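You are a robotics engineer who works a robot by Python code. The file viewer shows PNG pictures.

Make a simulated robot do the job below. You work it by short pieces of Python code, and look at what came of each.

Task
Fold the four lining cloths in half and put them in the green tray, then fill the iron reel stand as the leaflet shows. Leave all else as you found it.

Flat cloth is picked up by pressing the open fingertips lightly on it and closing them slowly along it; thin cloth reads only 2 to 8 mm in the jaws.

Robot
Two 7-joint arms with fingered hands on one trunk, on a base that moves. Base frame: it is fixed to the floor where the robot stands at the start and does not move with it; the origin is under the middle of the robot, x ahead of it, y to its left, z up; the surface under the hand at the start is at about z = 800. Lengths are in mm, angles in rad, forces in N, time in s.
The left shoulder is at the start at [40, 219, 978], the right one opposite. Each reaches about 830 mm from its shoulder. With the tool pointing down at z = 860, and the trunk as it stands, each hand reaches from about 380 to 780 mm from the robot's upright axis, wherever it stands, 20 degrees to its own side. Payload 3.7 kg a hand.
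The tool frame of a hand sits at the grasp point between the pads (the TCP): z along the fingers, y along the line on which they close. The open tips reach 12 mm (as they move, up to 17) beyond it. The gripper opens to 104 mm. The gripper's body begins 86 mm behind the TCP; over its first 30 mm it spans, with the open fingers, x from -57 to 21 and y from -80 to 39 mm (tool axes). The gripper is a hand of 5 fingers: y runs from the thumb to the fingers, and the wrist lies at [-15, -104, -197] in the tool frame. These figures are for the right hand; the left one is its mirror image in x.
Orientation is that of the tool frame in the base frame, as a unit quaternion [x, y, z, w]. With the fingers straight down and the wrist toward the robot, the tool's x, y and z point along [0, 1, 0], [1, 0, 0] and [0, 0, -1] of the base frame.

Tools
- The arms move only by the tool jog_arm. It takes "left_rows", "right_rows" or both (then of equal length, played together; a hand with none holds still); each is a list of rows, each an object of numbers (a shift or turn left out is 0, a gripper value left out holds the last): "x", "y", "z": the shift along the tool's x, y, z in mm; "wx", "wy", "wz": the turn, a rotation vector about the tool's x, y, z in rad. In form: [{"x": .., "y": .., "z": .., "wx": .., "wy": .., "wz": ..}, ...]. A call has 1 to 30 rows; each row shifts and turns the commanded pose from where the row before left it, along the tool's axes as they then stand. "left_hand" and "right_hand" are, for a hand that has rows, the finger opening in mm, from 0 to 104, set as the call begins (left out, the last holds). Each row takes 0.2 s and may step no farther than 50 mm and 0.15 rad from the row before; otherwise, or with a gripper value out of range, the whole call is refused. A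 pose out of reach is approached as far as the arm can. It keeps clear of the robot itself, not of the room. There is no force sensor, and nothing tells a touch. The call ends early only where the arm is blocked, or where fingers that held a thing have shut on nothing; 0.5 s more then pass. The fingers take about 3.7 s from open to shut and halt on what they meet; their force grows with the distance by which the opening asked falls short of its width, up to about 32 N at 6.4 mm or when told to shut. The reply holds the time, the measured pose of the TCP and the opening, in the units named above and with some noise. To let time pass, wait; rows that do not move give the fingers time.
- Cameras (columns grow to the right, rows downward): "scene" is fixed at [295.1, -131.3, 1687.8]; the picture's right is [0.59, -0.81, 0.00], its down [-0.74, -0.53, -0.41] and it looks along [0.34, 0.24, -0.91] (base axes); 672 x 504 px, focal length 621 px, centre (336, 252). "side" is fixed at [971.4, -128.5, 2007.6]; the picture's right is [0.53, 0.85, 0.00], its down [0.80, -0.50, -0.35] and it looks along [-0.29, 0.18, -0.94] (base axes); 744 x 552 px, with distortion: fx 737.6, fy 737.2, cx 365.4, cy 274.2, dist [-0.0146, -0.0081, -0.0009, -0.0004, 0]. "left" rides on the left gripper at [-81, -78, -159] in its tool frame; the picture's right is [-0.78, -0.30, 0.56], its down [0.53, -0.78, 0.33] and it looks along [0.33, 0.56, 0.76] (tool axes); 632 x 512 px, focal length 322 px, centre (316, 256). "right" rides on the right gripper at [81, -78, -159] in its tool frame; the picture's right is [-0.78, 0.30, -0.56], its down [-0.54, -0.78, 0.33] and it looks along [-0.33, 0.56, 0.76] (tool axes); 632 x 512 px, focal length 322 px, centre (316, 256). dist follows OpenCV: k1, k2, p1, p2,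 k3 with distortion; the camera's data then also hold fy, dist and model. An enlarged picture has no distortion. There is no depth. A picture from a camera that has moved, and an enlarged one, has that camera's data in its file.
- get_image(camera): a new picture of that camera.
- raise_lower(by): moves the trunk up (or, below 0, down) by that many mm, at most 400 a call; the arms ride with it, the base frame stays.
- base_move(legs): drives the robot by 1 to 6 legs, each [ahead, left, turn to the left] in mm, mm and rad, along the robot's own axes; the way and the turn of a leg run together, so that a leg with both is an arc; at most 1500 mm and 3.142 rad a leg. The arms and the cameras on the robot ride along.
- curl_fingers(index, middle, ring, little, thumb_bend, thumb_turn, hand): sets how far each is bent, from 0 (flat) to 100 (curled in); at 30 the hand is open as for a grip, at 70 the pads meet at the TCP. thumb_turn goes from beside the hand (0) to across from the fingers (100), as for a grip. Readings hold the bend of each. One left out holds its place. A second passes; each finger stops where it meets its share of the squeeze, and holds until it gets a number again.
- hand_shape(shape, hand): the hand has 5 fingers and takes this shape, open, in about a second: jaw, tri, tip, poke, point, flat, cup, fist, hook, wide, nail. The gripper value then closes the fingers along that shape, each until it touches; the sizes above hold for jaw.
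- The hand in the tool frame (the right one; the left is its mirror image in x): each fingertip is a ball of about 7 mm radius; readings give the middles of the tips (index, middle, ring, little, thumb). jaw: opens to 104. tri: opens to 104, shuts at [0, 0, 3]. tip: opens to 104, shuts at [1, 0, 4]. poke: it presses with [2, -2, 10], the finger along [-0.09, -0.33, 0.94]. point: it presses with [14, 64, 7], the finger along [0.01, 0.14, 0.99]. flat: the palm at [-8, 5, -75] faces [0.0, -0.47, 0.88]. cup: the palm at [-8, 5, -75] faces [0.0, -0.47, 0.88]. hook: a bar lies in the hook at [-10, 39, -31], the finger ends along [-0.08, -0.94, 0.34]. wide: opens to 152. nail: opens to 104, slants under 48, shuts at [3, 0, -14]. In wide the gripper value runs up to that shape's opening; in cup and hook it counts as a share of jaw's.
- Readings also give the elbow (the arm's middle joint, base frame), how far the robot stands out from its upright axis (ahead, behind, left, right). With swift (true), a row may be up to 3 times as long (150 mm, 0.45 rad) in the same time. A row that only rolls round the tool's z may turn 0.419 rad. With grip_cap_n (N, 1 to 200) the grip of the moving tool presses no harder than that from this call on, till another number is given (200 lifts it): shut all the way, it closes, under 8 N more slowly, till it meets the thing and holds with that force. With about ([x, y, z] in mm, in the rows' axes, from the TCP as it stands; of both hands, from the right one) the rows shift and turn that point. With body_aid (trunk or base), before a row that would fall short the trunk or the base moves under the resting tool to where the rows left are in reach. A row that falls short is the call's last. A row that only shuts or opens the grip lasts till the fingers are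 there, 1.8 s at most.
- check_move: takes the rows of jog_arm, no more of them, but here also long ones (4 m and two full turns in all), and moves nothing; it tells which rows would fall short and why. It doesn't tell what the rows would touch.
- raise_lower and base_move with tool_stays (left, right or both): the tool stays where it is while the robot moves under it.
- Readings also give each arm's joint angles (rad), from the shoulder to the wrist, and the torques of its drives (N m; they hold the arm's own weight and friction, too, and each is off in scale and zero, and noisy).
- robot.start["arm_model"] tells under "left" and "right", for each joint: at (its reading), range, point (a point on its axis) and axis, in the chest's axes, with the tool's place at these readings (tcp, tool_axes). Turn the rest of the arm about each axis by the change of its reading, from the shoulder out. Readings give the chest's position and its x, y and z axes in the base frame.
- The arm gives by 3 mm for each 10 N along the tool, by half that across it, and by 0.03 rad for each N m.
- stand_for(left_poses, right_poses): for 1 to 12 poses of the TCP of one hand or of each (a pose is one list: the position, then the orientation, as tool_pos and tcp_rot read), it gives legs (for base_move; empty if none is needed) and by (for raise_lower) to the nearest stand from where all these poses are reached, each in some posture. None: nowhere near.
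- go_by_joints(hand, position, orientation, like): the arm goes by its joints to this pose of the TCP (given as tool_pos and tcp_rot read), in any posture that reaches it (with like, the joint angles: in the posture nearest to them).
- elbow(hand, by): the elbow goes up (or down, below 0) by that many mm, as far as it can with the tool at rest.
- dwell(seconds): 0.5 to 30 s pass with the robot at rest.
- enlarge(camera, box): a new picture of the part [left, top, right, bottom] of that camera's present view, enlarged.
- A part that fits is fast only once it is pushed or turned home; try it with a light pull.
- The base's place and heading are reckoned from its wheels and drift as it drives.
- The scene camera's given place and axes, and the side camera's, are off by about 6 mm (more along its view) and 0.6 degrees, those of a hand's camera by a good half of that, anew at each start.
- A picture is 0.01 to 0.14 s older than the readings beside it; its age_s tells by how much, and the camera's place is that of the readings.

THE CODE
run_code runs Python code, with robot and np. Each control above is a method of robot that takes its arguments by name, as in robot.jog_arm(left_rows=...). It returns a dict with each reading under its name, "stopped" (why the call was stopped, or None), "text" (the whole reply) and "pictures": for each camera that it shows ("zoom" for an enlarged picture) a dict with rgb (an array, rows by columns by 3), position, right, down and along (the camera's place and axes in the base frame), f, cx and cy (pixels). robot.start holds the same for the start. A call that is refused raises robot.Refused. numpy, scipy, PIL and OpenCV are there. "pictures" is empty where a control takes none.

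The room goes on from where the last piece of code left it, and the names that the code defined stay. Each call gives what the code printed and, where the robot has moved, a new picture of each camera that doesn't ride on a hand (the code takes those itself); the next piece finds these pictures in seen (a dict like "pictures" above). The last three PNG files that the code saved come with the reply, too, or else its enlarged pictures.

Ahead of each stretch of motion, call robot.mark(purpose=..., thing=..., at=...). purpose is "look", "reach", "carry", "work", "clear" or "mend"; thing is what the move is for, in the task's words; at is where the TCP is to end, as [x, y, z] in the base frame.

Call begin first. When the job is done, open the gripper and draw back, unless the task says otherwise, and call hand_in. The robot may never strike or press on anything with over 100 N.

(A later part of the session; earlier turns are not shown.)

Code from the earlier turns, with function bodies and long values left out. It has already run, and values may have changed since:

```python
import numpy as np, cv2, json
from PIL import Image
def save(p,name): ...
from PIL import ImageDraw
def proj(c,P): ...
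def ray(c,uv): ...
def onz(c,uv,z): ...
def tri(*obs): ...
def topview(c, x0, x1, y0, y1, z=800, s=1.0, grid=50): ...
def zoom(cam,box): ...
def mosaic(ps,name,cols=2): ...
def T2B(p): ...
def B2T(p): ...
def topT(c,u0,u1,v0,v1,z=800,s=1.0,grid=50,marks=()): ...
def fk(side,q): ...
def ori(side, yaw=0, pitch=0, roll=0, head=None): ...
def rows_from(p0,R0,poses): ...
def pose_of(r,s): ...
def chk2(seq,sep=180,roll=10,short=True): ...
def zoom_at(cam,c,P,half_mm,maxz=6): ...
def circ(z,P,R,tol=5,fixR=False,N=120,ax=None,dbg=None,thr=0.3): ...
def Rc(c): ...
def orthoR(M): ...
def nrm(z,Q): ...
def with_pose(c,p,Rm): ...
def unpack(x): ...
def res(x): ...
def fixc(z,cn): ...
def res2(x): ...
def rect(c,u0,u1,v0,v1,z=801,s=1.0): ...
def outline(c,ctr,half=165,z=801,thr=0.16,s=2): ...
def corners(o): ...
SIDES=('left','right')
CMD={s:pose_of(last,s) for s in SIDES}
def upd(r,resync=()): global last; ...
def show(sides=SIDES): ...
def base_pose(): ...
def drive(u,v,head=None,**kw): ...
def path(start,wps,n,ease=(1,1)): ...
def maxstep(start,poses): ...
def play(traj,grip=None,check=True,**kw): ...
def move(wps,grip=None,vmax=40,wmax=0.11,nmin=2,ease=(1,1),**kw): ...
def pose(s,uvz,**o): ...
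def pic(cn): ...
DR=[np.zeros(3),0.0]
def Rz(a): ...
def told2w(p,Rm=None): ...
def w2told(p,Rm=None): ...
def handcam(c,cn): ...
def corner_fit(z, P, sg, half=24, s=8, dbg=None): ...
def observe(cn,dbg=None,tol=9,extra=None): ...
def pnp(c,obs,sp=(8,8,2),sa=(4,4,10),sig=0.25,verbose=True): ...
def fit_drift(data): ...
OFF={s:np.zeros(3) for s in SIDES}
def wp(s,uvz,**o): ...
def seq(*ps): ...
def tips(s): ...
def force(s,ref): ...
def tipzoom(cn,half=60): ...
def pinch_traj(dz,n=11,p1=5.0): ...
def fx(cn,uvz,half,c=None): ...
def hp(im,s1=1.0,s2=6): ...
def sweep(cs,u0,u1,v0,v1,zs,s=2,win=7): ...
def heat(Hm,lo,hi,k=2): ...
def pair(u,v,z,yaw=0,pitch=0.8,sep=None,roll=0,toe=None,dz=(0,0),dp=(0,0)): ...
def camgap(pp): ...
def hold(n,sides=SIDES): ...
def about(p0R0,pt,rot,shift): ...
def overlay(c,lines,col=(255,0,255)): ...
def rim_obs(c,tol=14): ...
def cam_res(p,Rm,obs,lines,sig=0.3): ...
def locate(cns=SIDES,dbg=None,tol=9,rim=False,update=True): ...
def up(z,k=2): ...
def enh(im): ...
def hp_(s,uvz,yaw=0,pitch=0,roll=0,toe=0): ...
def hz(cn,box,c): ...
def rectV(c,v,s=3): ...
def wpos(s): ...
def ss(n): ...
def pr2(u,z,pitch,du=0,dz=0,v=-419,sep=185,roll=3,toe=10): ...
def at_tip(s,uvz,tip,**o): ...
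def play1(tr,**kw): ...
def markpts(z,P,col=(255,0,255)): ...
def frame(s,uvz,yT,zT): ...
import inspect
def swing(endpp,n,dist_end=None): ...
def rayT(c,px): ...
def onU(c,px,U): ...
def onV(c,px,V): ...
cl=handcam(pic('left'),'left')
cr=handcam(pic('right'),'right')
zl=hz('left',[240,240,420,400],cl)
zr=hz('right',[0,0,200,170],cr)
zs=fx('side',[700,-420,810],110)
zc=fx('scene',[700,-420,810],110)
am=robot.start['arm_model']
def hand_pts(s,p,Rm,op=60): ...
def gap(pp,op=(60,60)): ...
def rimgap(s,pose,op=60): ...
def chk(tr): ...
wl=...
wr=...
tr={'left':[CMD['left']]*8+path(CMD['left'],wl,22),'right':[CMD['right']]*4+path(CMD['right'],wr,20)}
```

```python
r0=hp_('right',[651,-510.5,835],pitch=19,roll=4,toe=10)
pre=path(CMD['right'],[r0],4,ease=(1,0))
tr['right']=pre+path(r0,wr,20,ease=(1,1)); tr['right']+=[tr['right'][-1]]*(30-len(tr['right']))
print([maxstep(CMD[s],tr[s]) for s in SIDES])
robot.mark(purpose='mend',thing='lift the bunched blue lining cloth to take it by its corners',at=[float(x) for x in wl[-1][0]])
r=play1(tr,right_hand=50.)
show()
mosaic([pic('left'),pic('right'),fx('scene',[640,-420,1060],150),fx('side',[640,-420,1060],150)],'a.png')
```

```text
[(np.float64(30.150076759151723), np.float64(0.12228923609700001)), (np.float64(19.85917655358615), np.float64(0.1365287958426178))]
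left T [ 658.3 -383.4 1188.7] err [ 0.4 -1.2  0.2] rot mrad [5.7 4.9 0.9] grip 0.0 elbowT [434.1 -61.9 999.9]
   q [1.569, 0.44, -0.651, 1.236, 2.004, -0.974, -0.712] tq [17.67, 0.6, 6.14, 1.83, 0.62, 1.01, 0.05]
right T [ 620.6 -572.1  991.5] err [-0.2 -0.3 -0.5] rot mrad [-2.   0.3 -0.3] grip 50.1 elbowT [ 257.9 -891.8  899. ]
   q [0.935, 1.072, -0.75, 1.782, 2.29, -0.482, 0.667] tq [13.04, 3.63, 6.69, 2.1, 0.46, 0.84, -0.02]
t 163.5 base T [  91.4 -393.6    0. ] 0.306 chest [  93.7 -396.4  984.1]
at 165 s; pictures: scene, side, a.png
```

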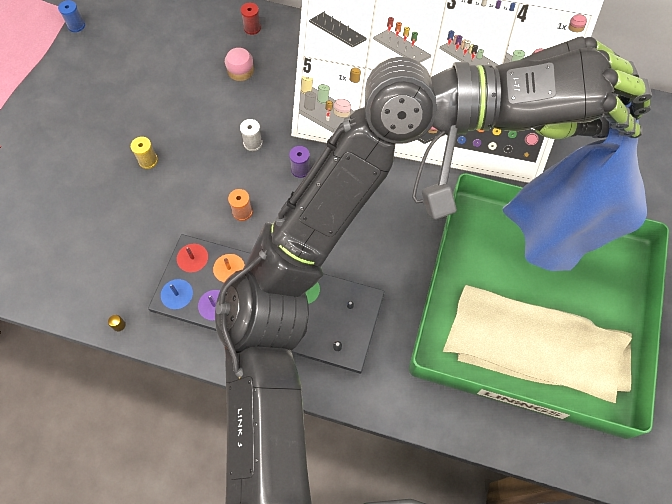

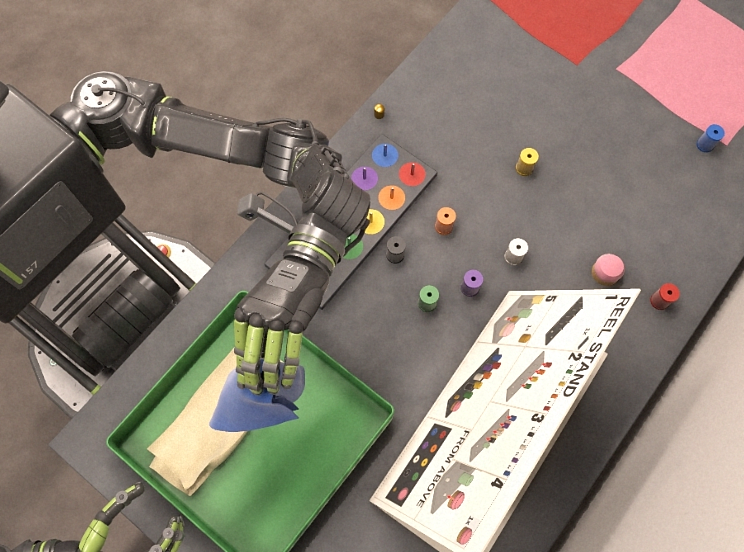

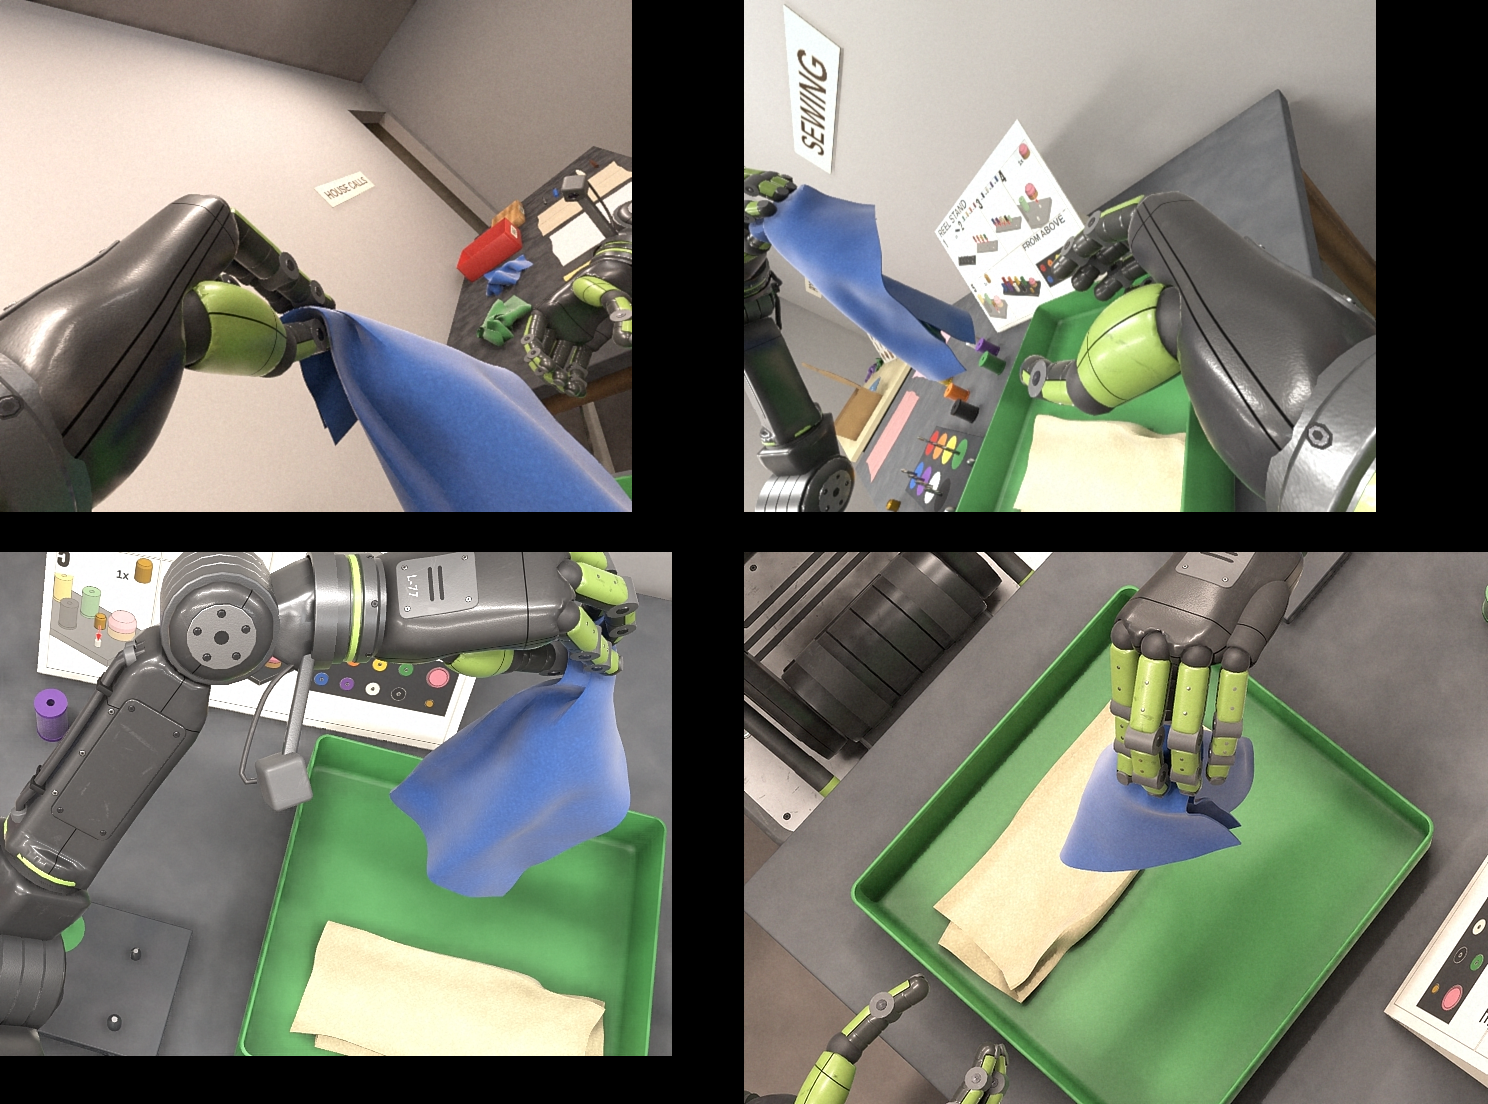

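```python
cl=handcam(pic('left'),'left'); cr=handcam(pic('right'),'right')
zr=hz('right',[0,160,280,400],cr); zl=hz('left',[260,280,460,460],cl)
zs=fx('side',[660,-410,1120],60); zc=fx('scene',[640,-410,1060],100)
zr2=hz('right',[120,260,260,390],cr)
mosaic([enh(np.asarray(z['rgb'])) for z in (zr,zl,zs,zc)],'a.png')
mosaic([enh(np.asarray(zr2['rgb']))],'b.png',cols=1)
```

```text
at 165 s; pictures: a.png, b.png
```

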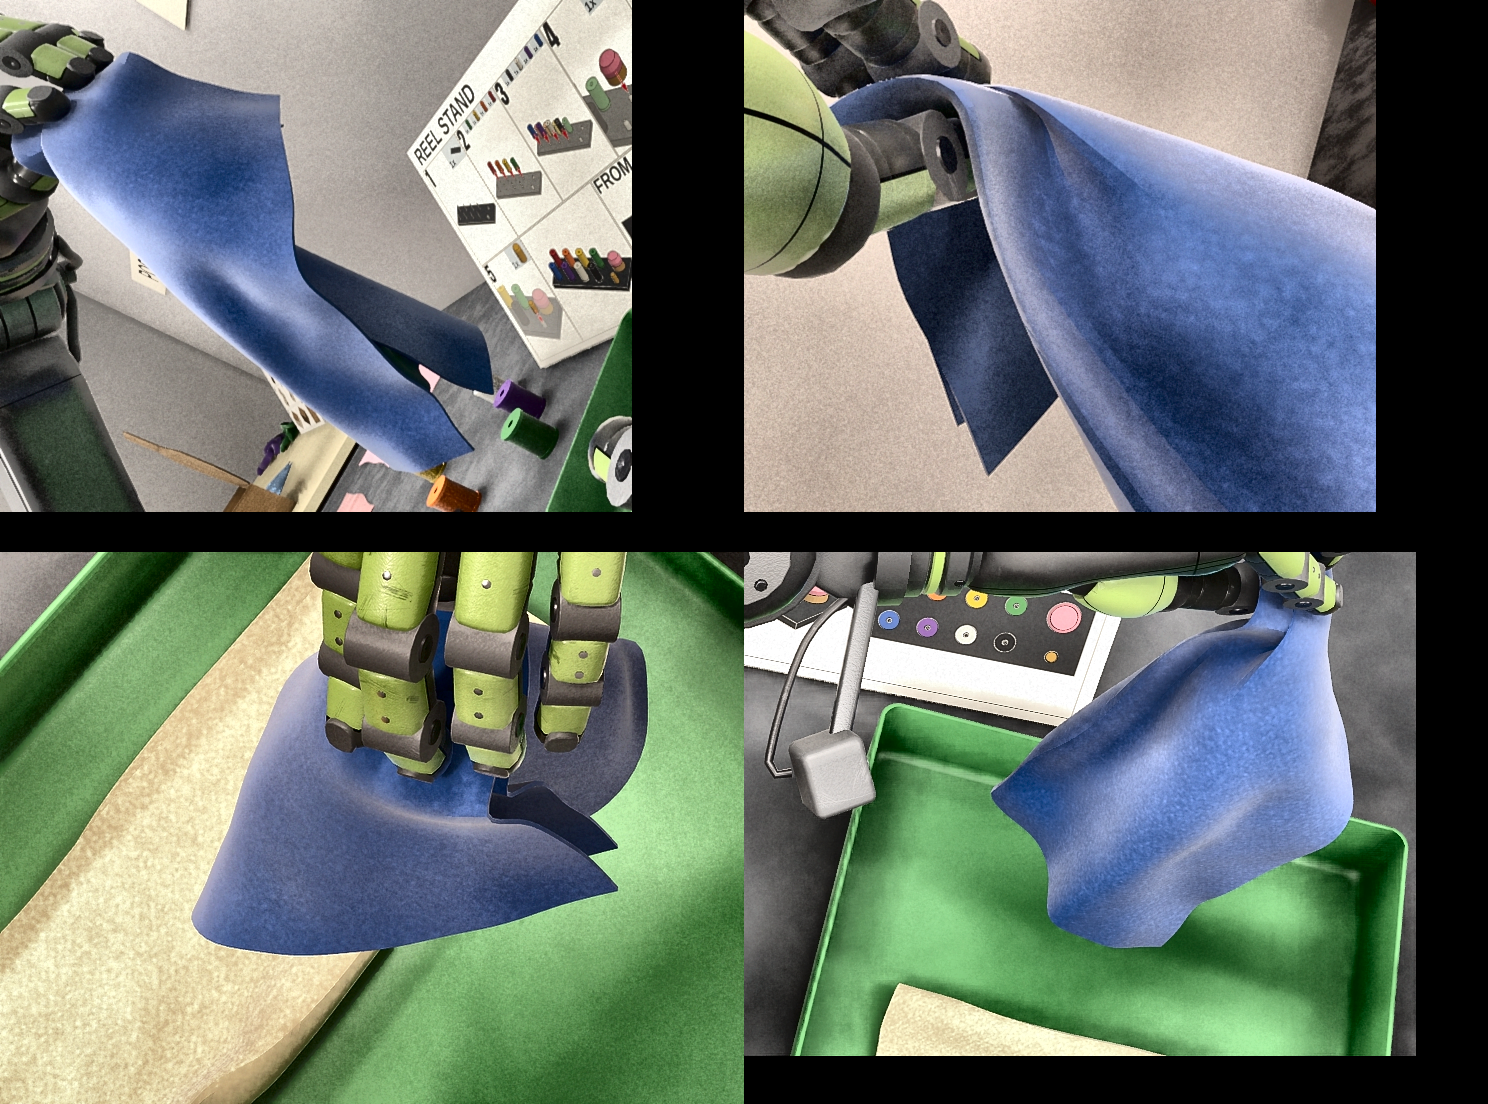

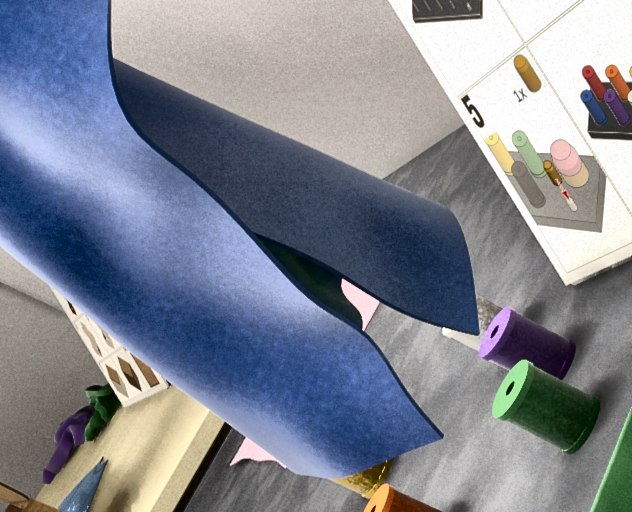

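```python
def triT(*obs):
    P,e=tri(*obs); return B2T(P).round(1),e
print('FR',triT((zr2,(442,437)),(zc,(418,394))))
print('FL',triT((zr,(279,96)),(zs,(618,337)),(zl,(218,424))))
print('NL',triT((zr,(284,125)),(zs,(618,297)),(zl,(246,475))))
def bluemask(z):
    im=np.asarray(z['rgb']).astype(int); m=((im[...,2]-im[...,0])>18)&((im[...,2]-im[...,1])>8)
    return cv2.morphologyEx(m.astype(np.uint8),cv2.MORPH_OPEN,np.ones((3,3),np.uint8))
def curve_tri(c1,pts1,c2,poly2):
    poly2=np.array(poly2,float); d=np.r_[0,np.cumsum(np.linalg.norm(np.diff(poly2,axis=0),axis=1))]
    t=np.linspace(0,d[-1],300); Q=np.stack([np.interp(t,d,poly2[:,0]),np.interp(t,d,poly2[:,1])],1); out=[]
    for p in pts1:
        res=[tri((c1,p),(c2,q)) for q in Q]; k=int(np.argmin([x[1][0] for x in res])); out.append(B2T(res[k][0])); print(p,Q[k].round(),out[-1].round(1),res[k][1])
    return np.array(out)
far2=[(418,394),(432,372),(448,352),(480,335),(520,316),(560,302),(590,288),(606,265)]
E1=curve_tri(zr2,[(405,390),(365,333),(310,290),(258,235),(190,170),(125,115)],zc,far2)
rt2=[(418,394),(390,395),(360,393),(330,385),(308,368),(303,350),(305,325),(295,295),(270,270),(248,243)]
E2=curve_tri(zr2,[(410,452),(375,467),(340,478),(300,474)],zc,rt2)
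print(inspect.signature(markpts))
```

```text
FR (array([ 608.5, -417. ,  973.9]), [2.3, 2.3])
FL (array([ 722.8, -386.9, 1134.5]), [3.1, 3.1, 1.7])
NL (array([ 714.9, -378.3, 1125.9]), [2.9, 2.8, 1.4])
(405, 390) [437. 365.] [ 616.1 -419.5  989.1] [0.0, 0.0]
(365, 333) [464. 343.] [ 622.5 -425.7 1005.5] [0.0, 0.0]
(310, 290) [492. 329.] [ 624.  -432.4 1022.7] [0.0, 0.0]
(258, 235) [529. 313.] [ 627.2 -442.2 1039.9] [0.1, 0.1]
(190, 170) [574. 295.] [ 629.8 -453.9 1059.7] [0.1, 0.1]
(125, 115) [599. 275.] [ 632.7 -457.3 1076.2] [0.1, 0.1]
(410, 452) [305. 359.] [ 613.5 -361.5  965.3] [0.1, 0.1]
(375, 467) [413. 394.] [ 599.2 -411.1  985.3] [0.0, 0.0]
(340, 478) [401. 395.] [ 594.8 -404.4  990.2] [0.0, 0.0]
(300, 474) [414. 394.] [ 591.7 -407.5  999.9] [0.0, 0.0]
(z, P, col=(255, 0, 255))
at 165 s; pictures: none, as the robot has not moved
```

```python
FRc=np.array([608.5,-417,973.9]); e1=np.array([622.5,-425.7,1005.5])-FRc; e1/=np.linalg.norm(e1)
def edge_dir(c,p0,p1,e1):
    n=np.cross(rayT(c,p0)[1],rayT(c,p1)[1]); d=np.cross(n,e1); d/=np.linalg.norm(d)
    a=proj(c,T2B(FRc+d*10))-proj(c,T2B(FRc))
    return d if a@(np.array(p1)-np.array(p0))>0 else -d
print(e1,edge_dir(zr2,(442,437),(375,467),e1),edge_dir(zc,(418,394),(375,394),e1))
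n1=np.cross(rayT(zr2,(442,437))[1],rayT(zr2,(375,467))[1]); n2=np.cross(rayT(zc,(418,394))[1],rayT(zc,(375,394))[1]); d=np.cross(n1,n2); print(d/np.linalg.norm(d))
def onZ(c,px,Z):
    p,d=rayT(c,px); return p+d*(Z-p[2])/d[2]
for V in (-400,-380,-360,-340): print('NR',onV(zr2,(478,334),V).round(),onV(zr2,(345,280),V).round(),onV(zr2,(452,210),V).round())
for Z in (960,975,990): print([onZ(zc,p,Z).round() for p in rt2[::2]+[rt2[-1]]])
for Z in (980,1000,1030): print('side',[onZ(zs,p,Z).round() for p in [(640,95),(647,170),(630,235),(590,262),(310,105),(270,160),(235,260)]])
```

```text
[ 0.4 -0.2  0.9] [-0.5  0.7  0.4] [-0.4  0.8  0.4]
[-0.4  0.9  0.3]
NR [ 641. -400.  973.] [ 638. -400. 1011.] [ 667. -400.  995.]
NR [ 646. -380.  967.] [ 643. -380. 1008.] [ 674. -380.  990.]
NR [ 651. -360.  962.] [ 648. -360. 1004.] [ 681. -360.  986.]
NR [ 657. -340.  956.] [ 653. -340. 1001.] [ 688. -340.  981.]
[array([ 613., -420.,  960.]), array([ 605., -392.,  960.]), array([ 611., -365.,  960.]), array([ 635., -359.,  960.]), array([ 662., -336.,  960.]), array([ 674., -322.,  960.])]
[array([ 605., -416.,  975.]), array([ 598., -389.,  975.]), array([ 604., -362.,  975.]), array([ 627., -356.,  975.]), array([ 653., -334.,  975.]), array([ 665., -320.,  975.])]
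[array([ 598., -412.,  990.]), array([ 590., -385.,  990.]), array([ 596., -359.,  990.]), array([ 619., -353.,  990.]), array([ 644., -331.,  990.]), array([ 656., -318.,  990.])]
side [array([ 653., -315.,  980.]), array([ 669., -331.,  980.]), array([ 678., -349.,  980.]), array([ 674., -362.,  980.]), array([ 578., -378.,  980.]), array([ 580., -398.,  980.]), array([ 592., -426.,  980.])]
side [array([ 657., -317., 1000.]), array([ 673., -333., 1000.]), array([ 682., -351., 1000.]), array([ 678., -364., 1000.]), array([ 584., -380., 1000.]), array([ 586., -399., 1000.]), array([ 597., -427., 1000.])]
side [array([ 664., -321., 1030.]), array([ 679., -336., 1030.]), array([ 687., -353., 1030.]), array([ 683., -366., 1030.]), array([ 592., -382., 1030.]), array([ 594., -400., 1030.]), array([ 606., -427., 1030.])]
at 165 s; pictures: none, as the robot has not moved
```

```python
e1=np.array([0.39,-0.24,0.89]); e2=np.array([-0.45,0.78,0.42])
G=FRc+27*e1+19*e2
zT=np.array([-0.30,0.93,0.24]); zT/=np.linalg.norm(zT); xT=np.array([0.28,-0.15,0.95]); xT-=zT*(xT@zT); xT/=np.linalg.norm(xT); yT=np.cross(zT,xT)
print(G,xT,yT,zT)
g=frame('right',G-2*yT,yT,zT); pre=frame('right',G-2*yT-60*zT,yT,zT)
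tr={'right':path(CMD['right'],[pre,g],12)}
print(maxstep(CMD['right'],tr['right']),chk(tr),[round(rimgap('right',p,40)) for p in tr['right']],gap({'left':CMD['left'],'right':g}))
print(hand_pts('right',*g)[0][-3])
```

```text
[ 610.5 -408.7 1005.9] [ 0.3 -0.2  0.9] [ 0.9  0.3 -0.2] [-0.3  0.9  0.2]
(np.float64(20.084571714286177), np.float64(0.09526823962259069)) every row is in reach
right  [79, 76, 67, 60, 49, 46, 44, 44, 52, 60, 65, 66] 140.60774420398462
[ 568.3 -625.5  967.4]
at 165 s; pictures: scene, side
```

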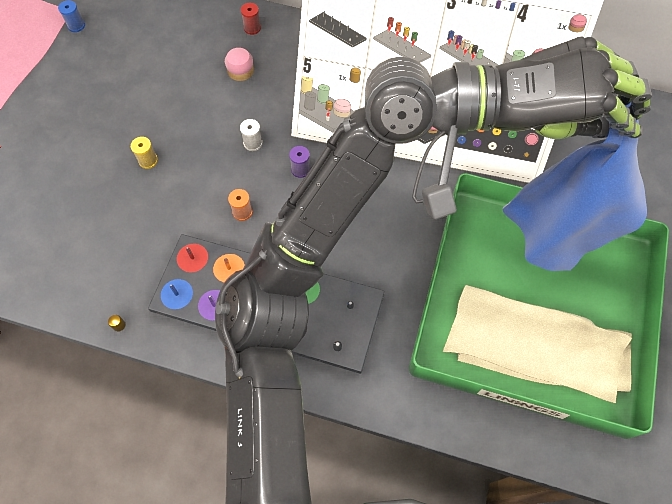

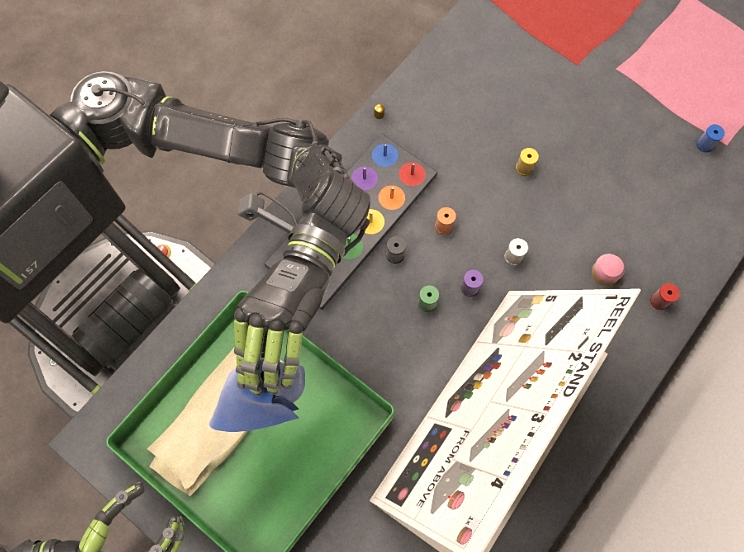

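```python
robot.mark(purpose='mend',thing='take the blue lining cloth by a corner',at=[float(x) for x in g[0]])
r=play(tr,grip=36)
show(['right'])
cr=handcam(pic('right'),'right')
mosaic([cr,hz('right',[220,220,400,400],cr),fx('scene',G,55),fx('side',G,55)],'a.png')
```

```text
right T [ 600.7 -396.3 1009. ] err [-0.7 -0.3  0.7] rot mrad [ 0.8 -1.9  1.9] grip 35.0 elbowT [ 356.5 -811.   887. ]
   q [1.134, 0.688, -1.0, 1.712, 2.304, -0.457, 0.923] tq [15.33, 0.83, 7.05, 2.65, 0.58, 0.56, -0.11]
t 167.9 base T [  91.4 -393.6    0. ] 0.306 chest [  94.  -395.5  984.6]
at 168 s; pictures: scene, side, a.png
```

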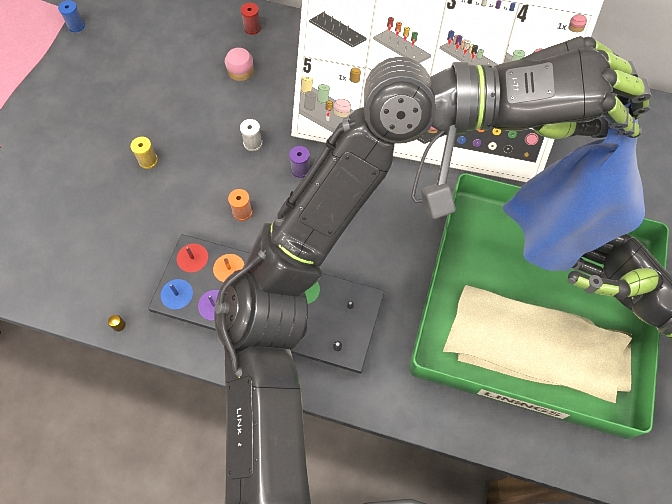

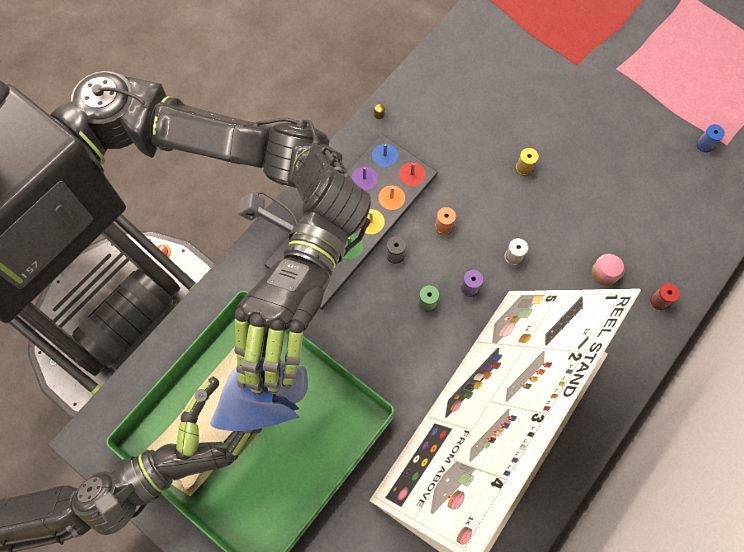

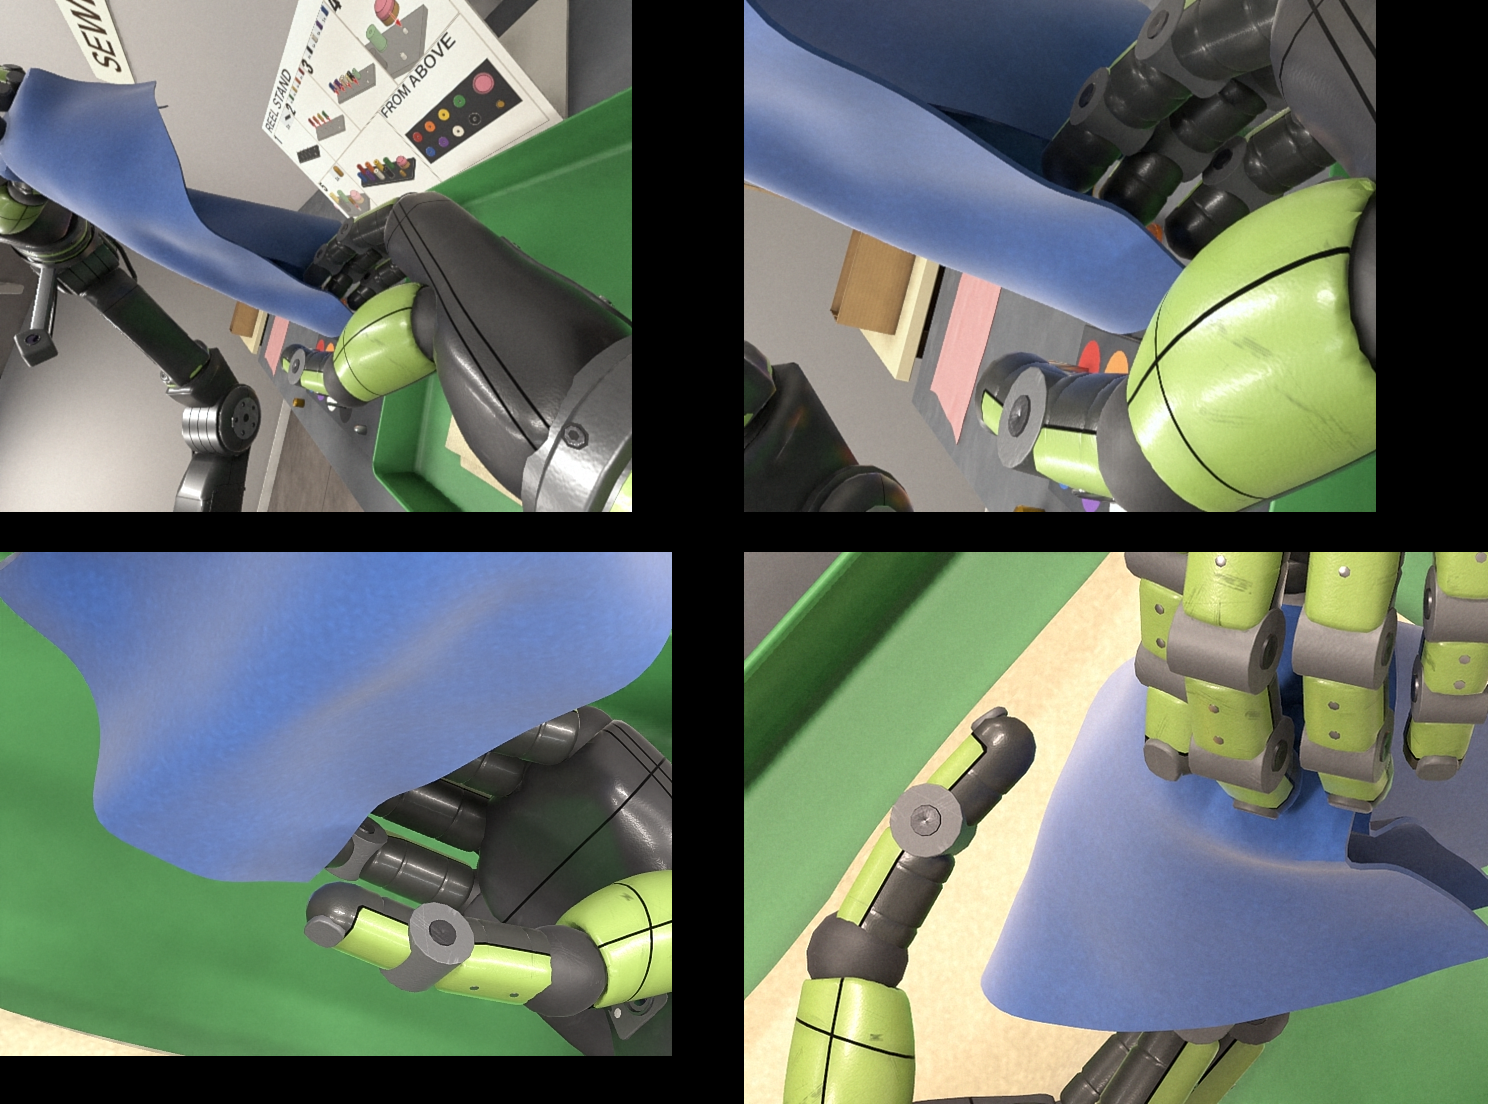

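```python
cr=handcam(pic('right'),'right')
zr=hz('right',[220,220,400,400],cr); zc=fx('scene',G,55)
T=tips('right'); print(T)
def mk(z,Ps):
    I=Image.fromarray(enh(np.asarray(z['rgb']))); D=ImageDraw.Draw(I)
    for P in Ps:
        a,b=proj(z,T2B(P)); rr=7*z['f']/((T2B(P)-z['position'])@z['along']); D.ellipse([a-rr,b-rr,a+rr,b+rr],outline=(255,0,255))
    return np.asarray(I)
mosaic([mk(zr,T),mk(zc,T)],'a.png')
```

```text
[[ 631.2 -398.2 1008.6]
 [ 626.4 -395.   992. ]
 [ 623.1 -396.1  975. ]
 [ 624.5 -405.1  958.3]
 [ 583.4 -415.6 1013.1]]
at 168 s; pictures: a.png
```

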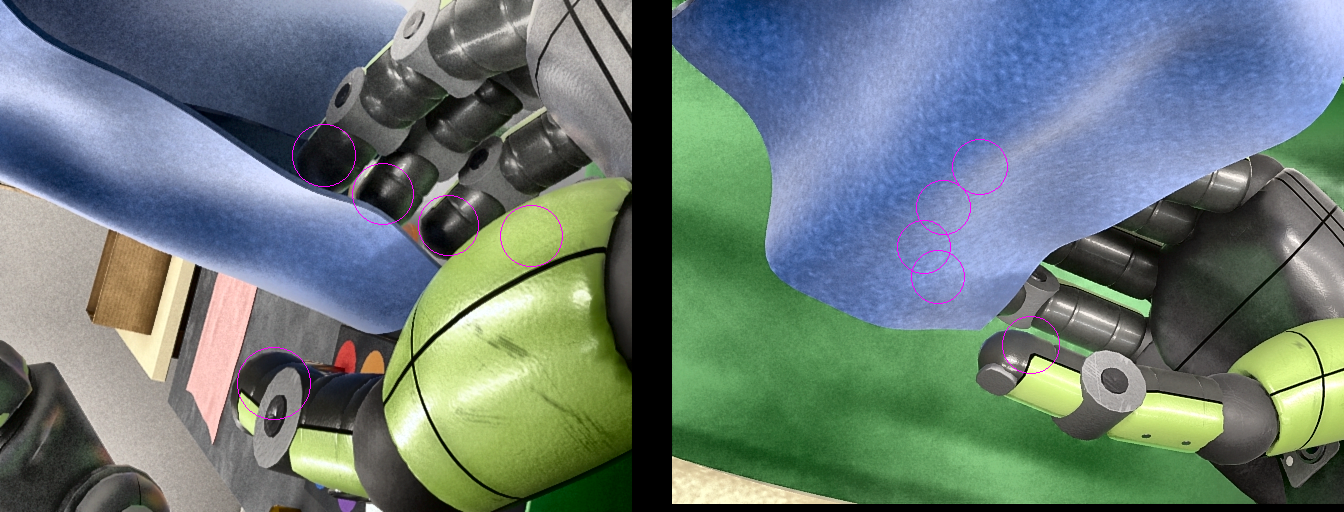

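```python
zs=fx('side',G,55)
th,e=triT((zc,(334,362)),(zs,(1005-744,748-552))); print(th,e,th-T[4])
DR_old=(DR[0].copy(),DR[1])
d=th-T[4]; DR[0]=DR[0]+T2B([d[0],d[1],0])
cr=handcam(pic('right'),'right'); zr=hz('right',[220,220,400,400],cr)
farc=[(317,329),(335,305),(360,272),(380,252),(440,225),(500,192),(560,162),(630,128)]
E=curve_tri(zr,[(438,262),(410,235),(378,208),(335,195),(290,170),(230,130)],zc,farc)
p,Rm=told2w(*CMD['right']); print((T2B(E-OFF['right'])-p)@Rm)
```

```text
[ 578.6 -411.3 1010.1] [0.1, 0.1] [-4.8  4.3 -3. ]
(438, 262) [339. 300.] [ 608.4 -416.7  986.7] [0.0, 0.0]
(410, 235) [357. 275.] [ 612.3 -418.1  994.4] [0.0, 0.0]
(378, 208) [379. 253.] [ 615.6 -420.2 1002.9] [0.1, 0.1]
(335, 195) [409. 239.] [ 615.8 -423.9 1013.1] [0.0, 0.0]
(290, 170) [449. 220.] [ 617.6 -429.4 1024. ] [0.0, 0.0]
(230, 130) [500. 192.] [ 620.9 -436.1 1037.4] [0.0, 0.0]
[[-15.5   4.2 -16.8]
 [ -6.9   5.6 -17.5]
 [  2.4   6.1 -18.4]
 [ 12.7   2.8 -19.3]
 [ 24.3   0.2 -22.4]
 [ 39.   -2.  -26.4]]
at 168 s; pictures: 762_zoom.png, 764_zoom.png
```

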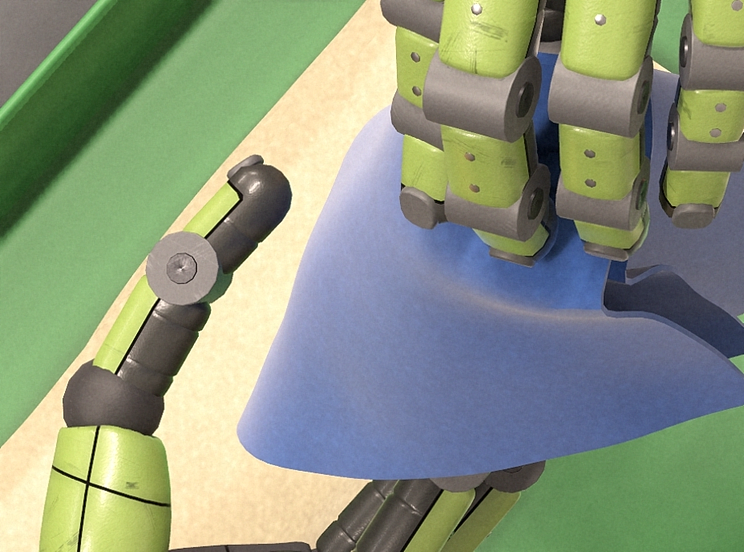

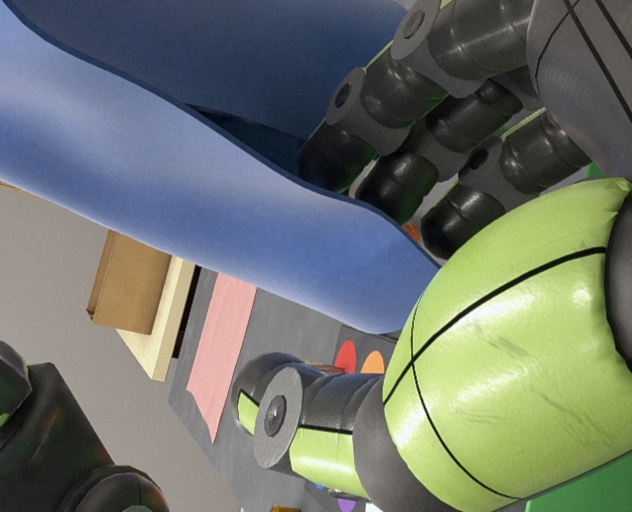

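```python
r=play({'right':[CMD['right']]*7},grip=0,grip_cap_n=8)
show(['right'])
cr=handcam(pic('right'),'right')
mosaic([cr,hz('right',[220,220,400,400],cr),fx('scene',G,55),fx('side',G,55)],'a.png')
```

```text
right T [ 600.8 -396.8 1008.8] err [-0.6 -0.9  0.5] rot mrad [0.6 0.3 0.2] grip 0.0 elbowT [ 356.5 -811.   887. ]
   q [1.134, 0.688, -0.998, 1.712, 2.306, -0.459, 0.923] tq [15.28, 0.21, 6.84, 2.64, 0.46, 0.71, 0.03]
t 170.5 base T [  91.4 -393.6    0. ] 0.306 chest [  94.  -395.6  984.6]
at 171 s; pictures: scene, side, a.png
```

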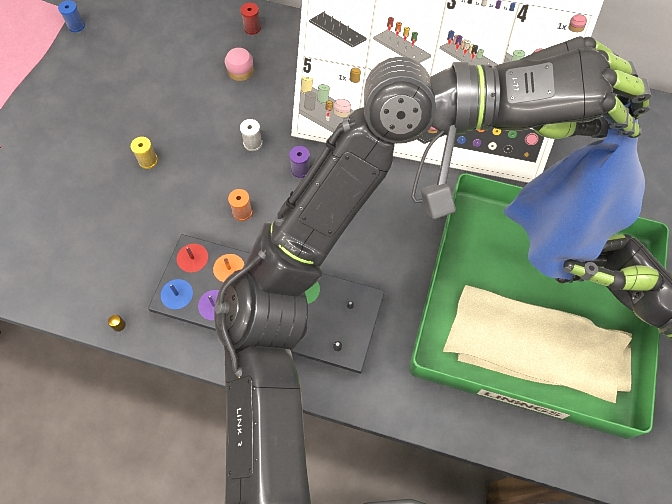

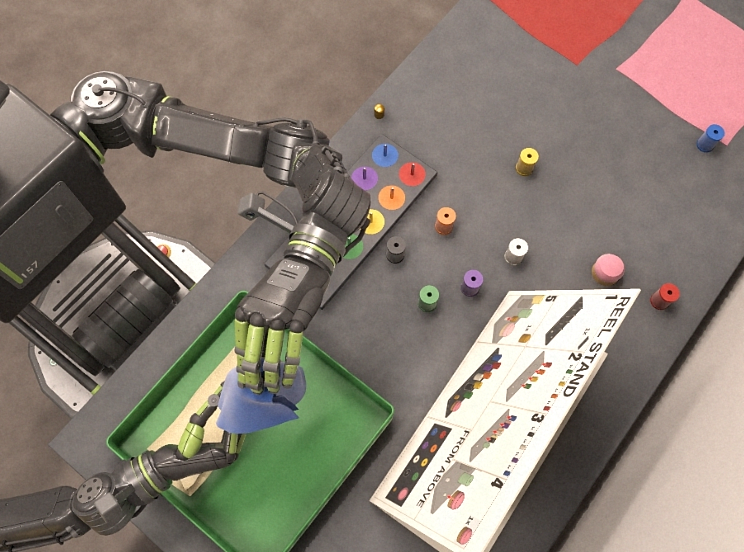

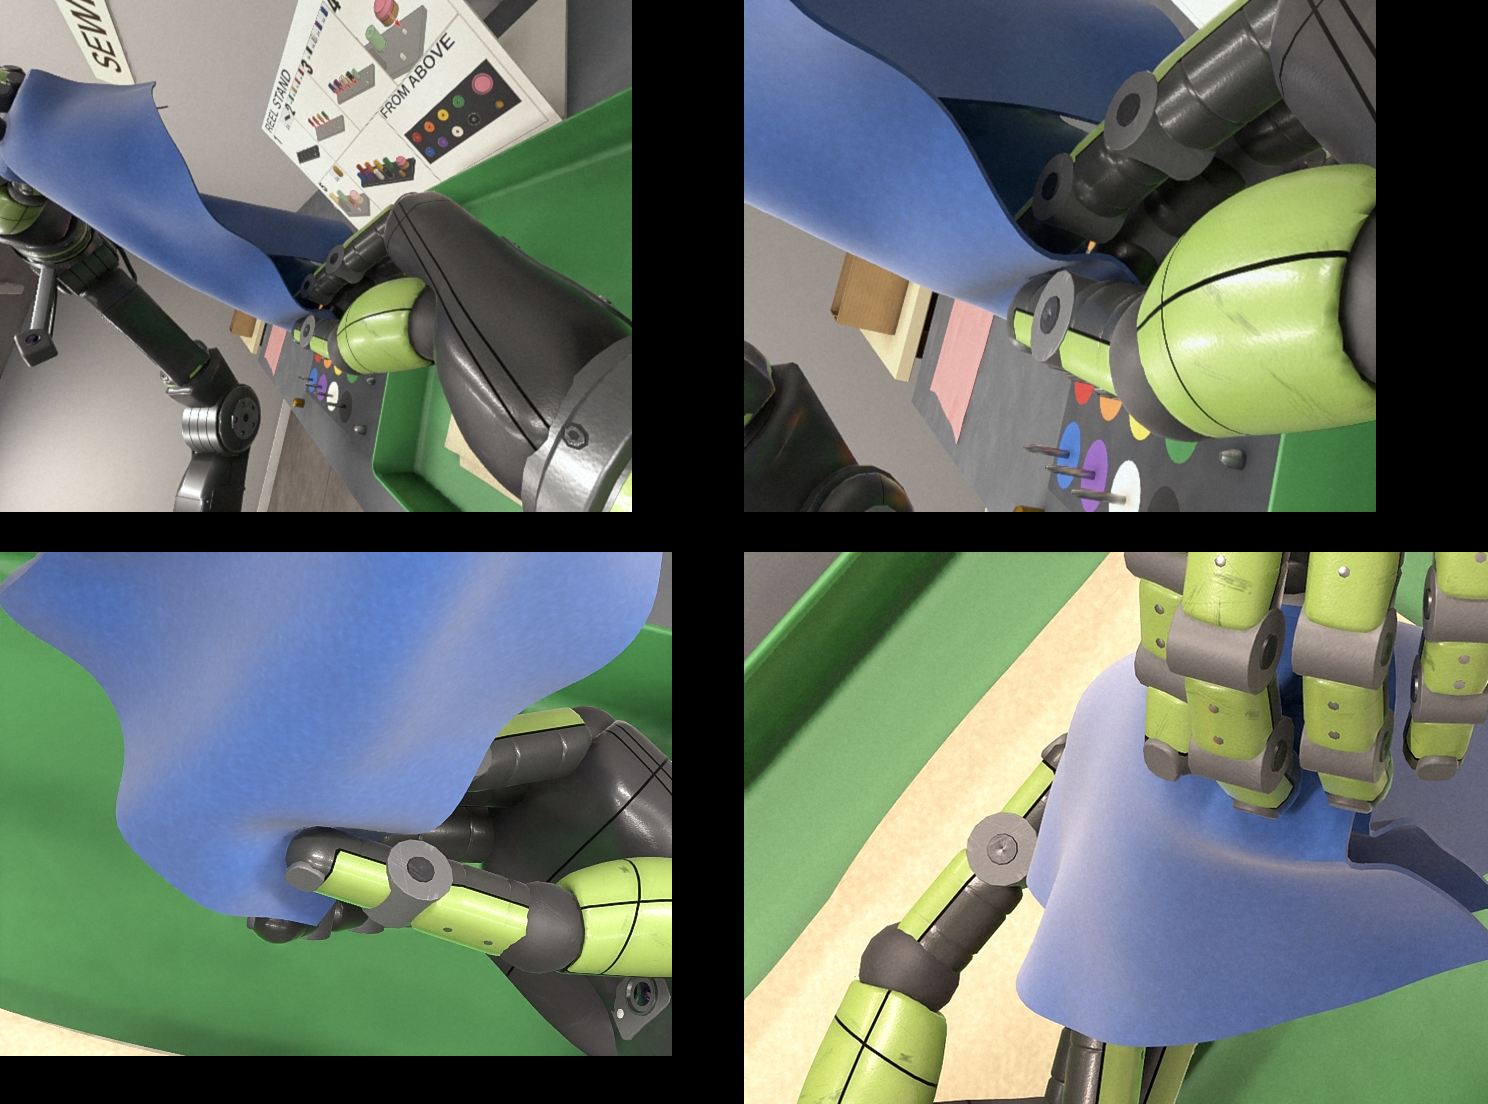

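```python
print(wpos('left'),wpos('right'))
endp={'right':hp_('right',[650,-470,1205],pitch=30,roll=10,toe=10),'left':hp_('left',[660,-340,1110],yaw=-60,pitch=35,roll=5)}
wr=[hp_('right',[630,-490,1100],pitch=15,roll=55,toe=15),endp['right']]
wl=[hp_('left',[662,-350,1170],yaw=-80,pitch=48,roll=-10),endp['left']]
trA={'right':path(CMD['right'],wr,18),'left':path(CMD['left'],wl,18)}
print([maxstep(CMD[s],trA[s]) for s in SIDES],chk(trA))
print([round(gap({s:trA[s][i] for s in SIDES},(0,0))) for i in range(18)])
print([round(np.linalg.norm(trA['left'][i][0]-trA['right'][i][0])) for i in range(18)])
sb=frame('left',[650,-300,1005],[1,0,0],[0,-1,0.05])
trB={'left':[endp['left']]*3+path(endp['left'],[hp_('left',[658,-300,1085],yaw=-45,pitch=25,roll=30),sb],13)}
print(maxstep(endp['left'],trB['left']))
print(robot.check_move(left_rows=rows_from(*CMD['left'],trA['left'][1::2]+trB['left'][3:]))['text'][:300])
print([round(gap({'left':p,'right':endp['right']},(45,0))) for p in trB['left']],hand_pts('left',*sb)[0][-3])
```

```text
[ 660.2 -390.7 1190. ] [ 603.9 -405.  1006.3]
[(np.float64(9.941383287368854), np.float64(0.03709996420789359)), (np.float64(18.53780043443687), np.float64(0.14771434323246477))] every row is in reach
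left 
[162, 158, 154, 151, 150, 147, 142, 137, 132, 126, 120, 116, 115, 116, 112, 110, 109, 107]
[188, 185, 181, 178, 176, 174, 171, 167, 163, 158, 153, 149, 149, 150, 154, 158, 162, 163]
(np.float64(17.981647041055712), np.float64(0.17589437763851884))
every row is in reach
left fingertips at the last pose, as now bent (base frame): [[714.0, -62.0, 1011.0], [716.0, -64.0, 992.0], [710.0, -62.0, 976.0], [708.0, -50.0, 960.0], [700.0, -68.0, 1004.0]]
[100, 100, 100, 105, 119, 140, 156, 166, 177, 186, 196, 207, 218, 228, 235, 237] [ 546.  -104.   980.2]
at 171 s; pictures: scene, side
```

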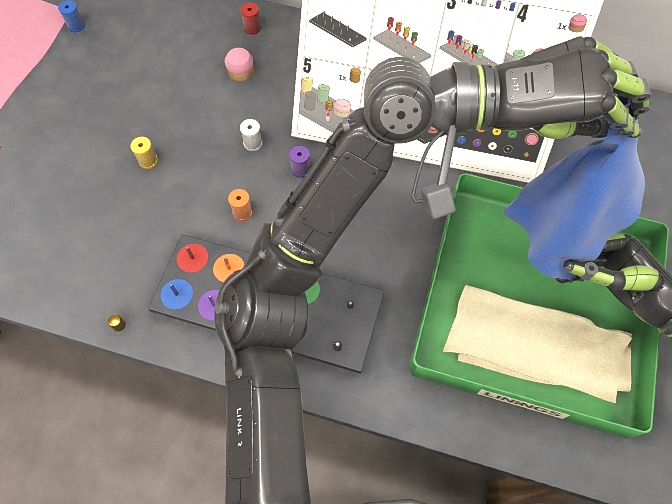

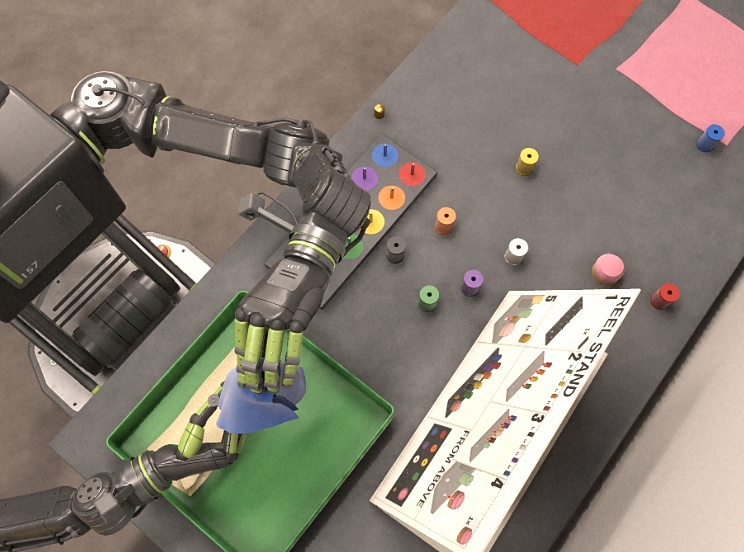

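```python
endp['right']=hp_('right',[650,-470,1205],pitch=25,roll=0,toe=8)
wr=[hp_('right',[630,-490,1100],pitch=12,roll=52,toe=15),endp['right']]
trA={'right':path(CMD['right'],wr,21),'left':path(CMD['left'],wl,21)}
print([maxstep(CMD[s],trA[s]) for s in SIDES],min(gap({s:trA[s][i] for s in SIDES},(0,0)) for i in range(21)))
robot.mark(purpose='mend',thing='hang the blue lining cloth from one corner',at=[float(x) for x in endp['right'][0]])
r=play(trA)
show()
mosaic([pic('left'),pic('right')],'a.png')
```

```text
[(np.float64(8.737097431370234), np.float64(0.03178451763586576)), (np.float64(15.631485621150532), np.float64(0.1357678065615647))] 107.34900532287483
left T [ 658.7 -331.9 1109.1] err [ 0.5 -0.3  0.6] rot mrad [ 4.  -2.3 -2.7] grip 0.0 elbowT [ 409.9  -16.3 1016. ]
   q [1.641, 0.611, -0.862, 1.332, 1.871, -1.121, -0.271] tq [16.39, 0.95, 6.93, 0.99, 0.39, 1.09, 0.16]
right T [ 647.  -462.1 1207.2] err [ 0.2 -0.7  0.2] rot mrad [6.4 4.8 1.3] grip 0.0 elbowT [ 348.6 -709.6 1190.9]
   q [2.302, 0.34, -1.429, 1.281, 1.314, -1.417, 0.806] tq [13.71, -0.67, 4.56, -1.37, -0.79, 0.83, 0.11]
t 175.4 base T [  91.4 -393.6    0. ] 0.306 chest [  93.9 -395.2  984. ]
at 176 s; pictures: scene, side, a.png
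```

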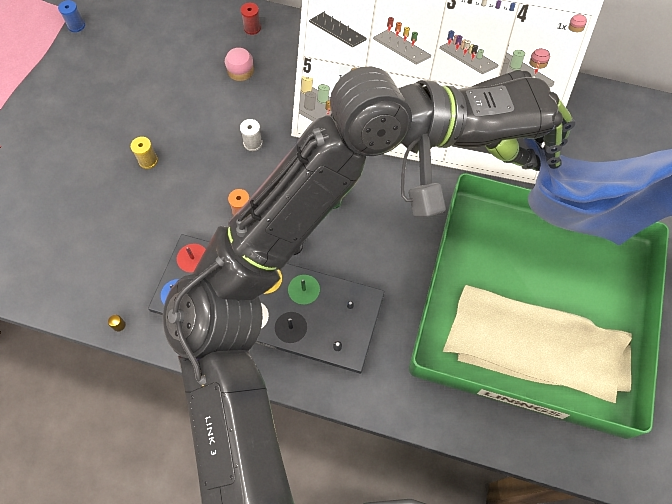

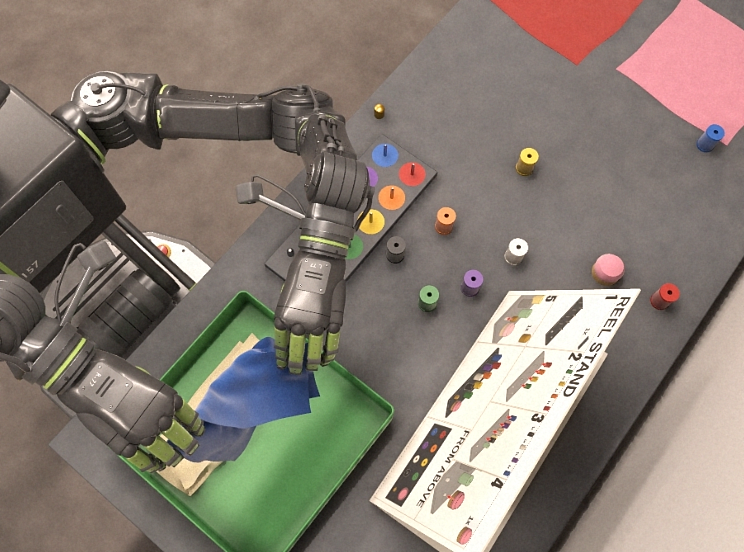

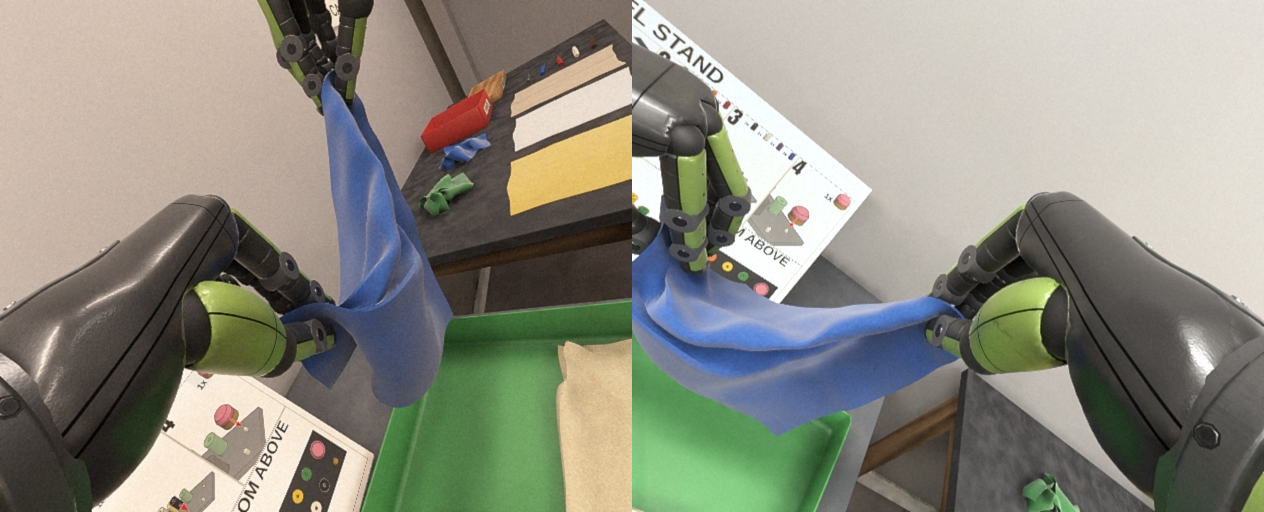

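```python
sb=frame('left',[650,-305,1010],[1,0,0],[0,-1,0.05])
trB={'left':[CMD['left']]*3+path(CMD['left'],[hp_('left',[660,-300,1100],yaw=-48,pitch=25,roll=25),sb],17)}
print(maxstep(CMD['left'],trB['left']))
robot.mark(purpose='mend',thing='let go of the pleat in the blue lining cloth',at=[float(x) for x in sb[0]])
r=play(trB,grip=42)
show(['left'])
cl=handcam(pic('left'),'left')
mosaic([cl,pic('right'),fx('scene',[650,-440,1020],130),fx('side',[650,-440,1020],100)],'a.png')
```

```text
(np.float64(13.39733858677099), np.float64(0.14147497295029654))
left T [ 648.3 -297.8 1009.2] err [-0.3 -1.3  0.7] rot mrad [ 0.8  3.  -1.5] grip 43.2 elbowT [320.5  72.4 910.9]
   q [1.114, 0.984, -0.953, 1.787, 2.117, -0.312, 0.887] tq [14.45, 3.11, 8.25, 1.44, 0.15, 0.98, 0.06]
t 181.8 base T [  91.4 -393.6    0. ] 0.306 chest [  93.4 -394.4  983.9]
at 184 s; pictures: scene, side, a.png
```

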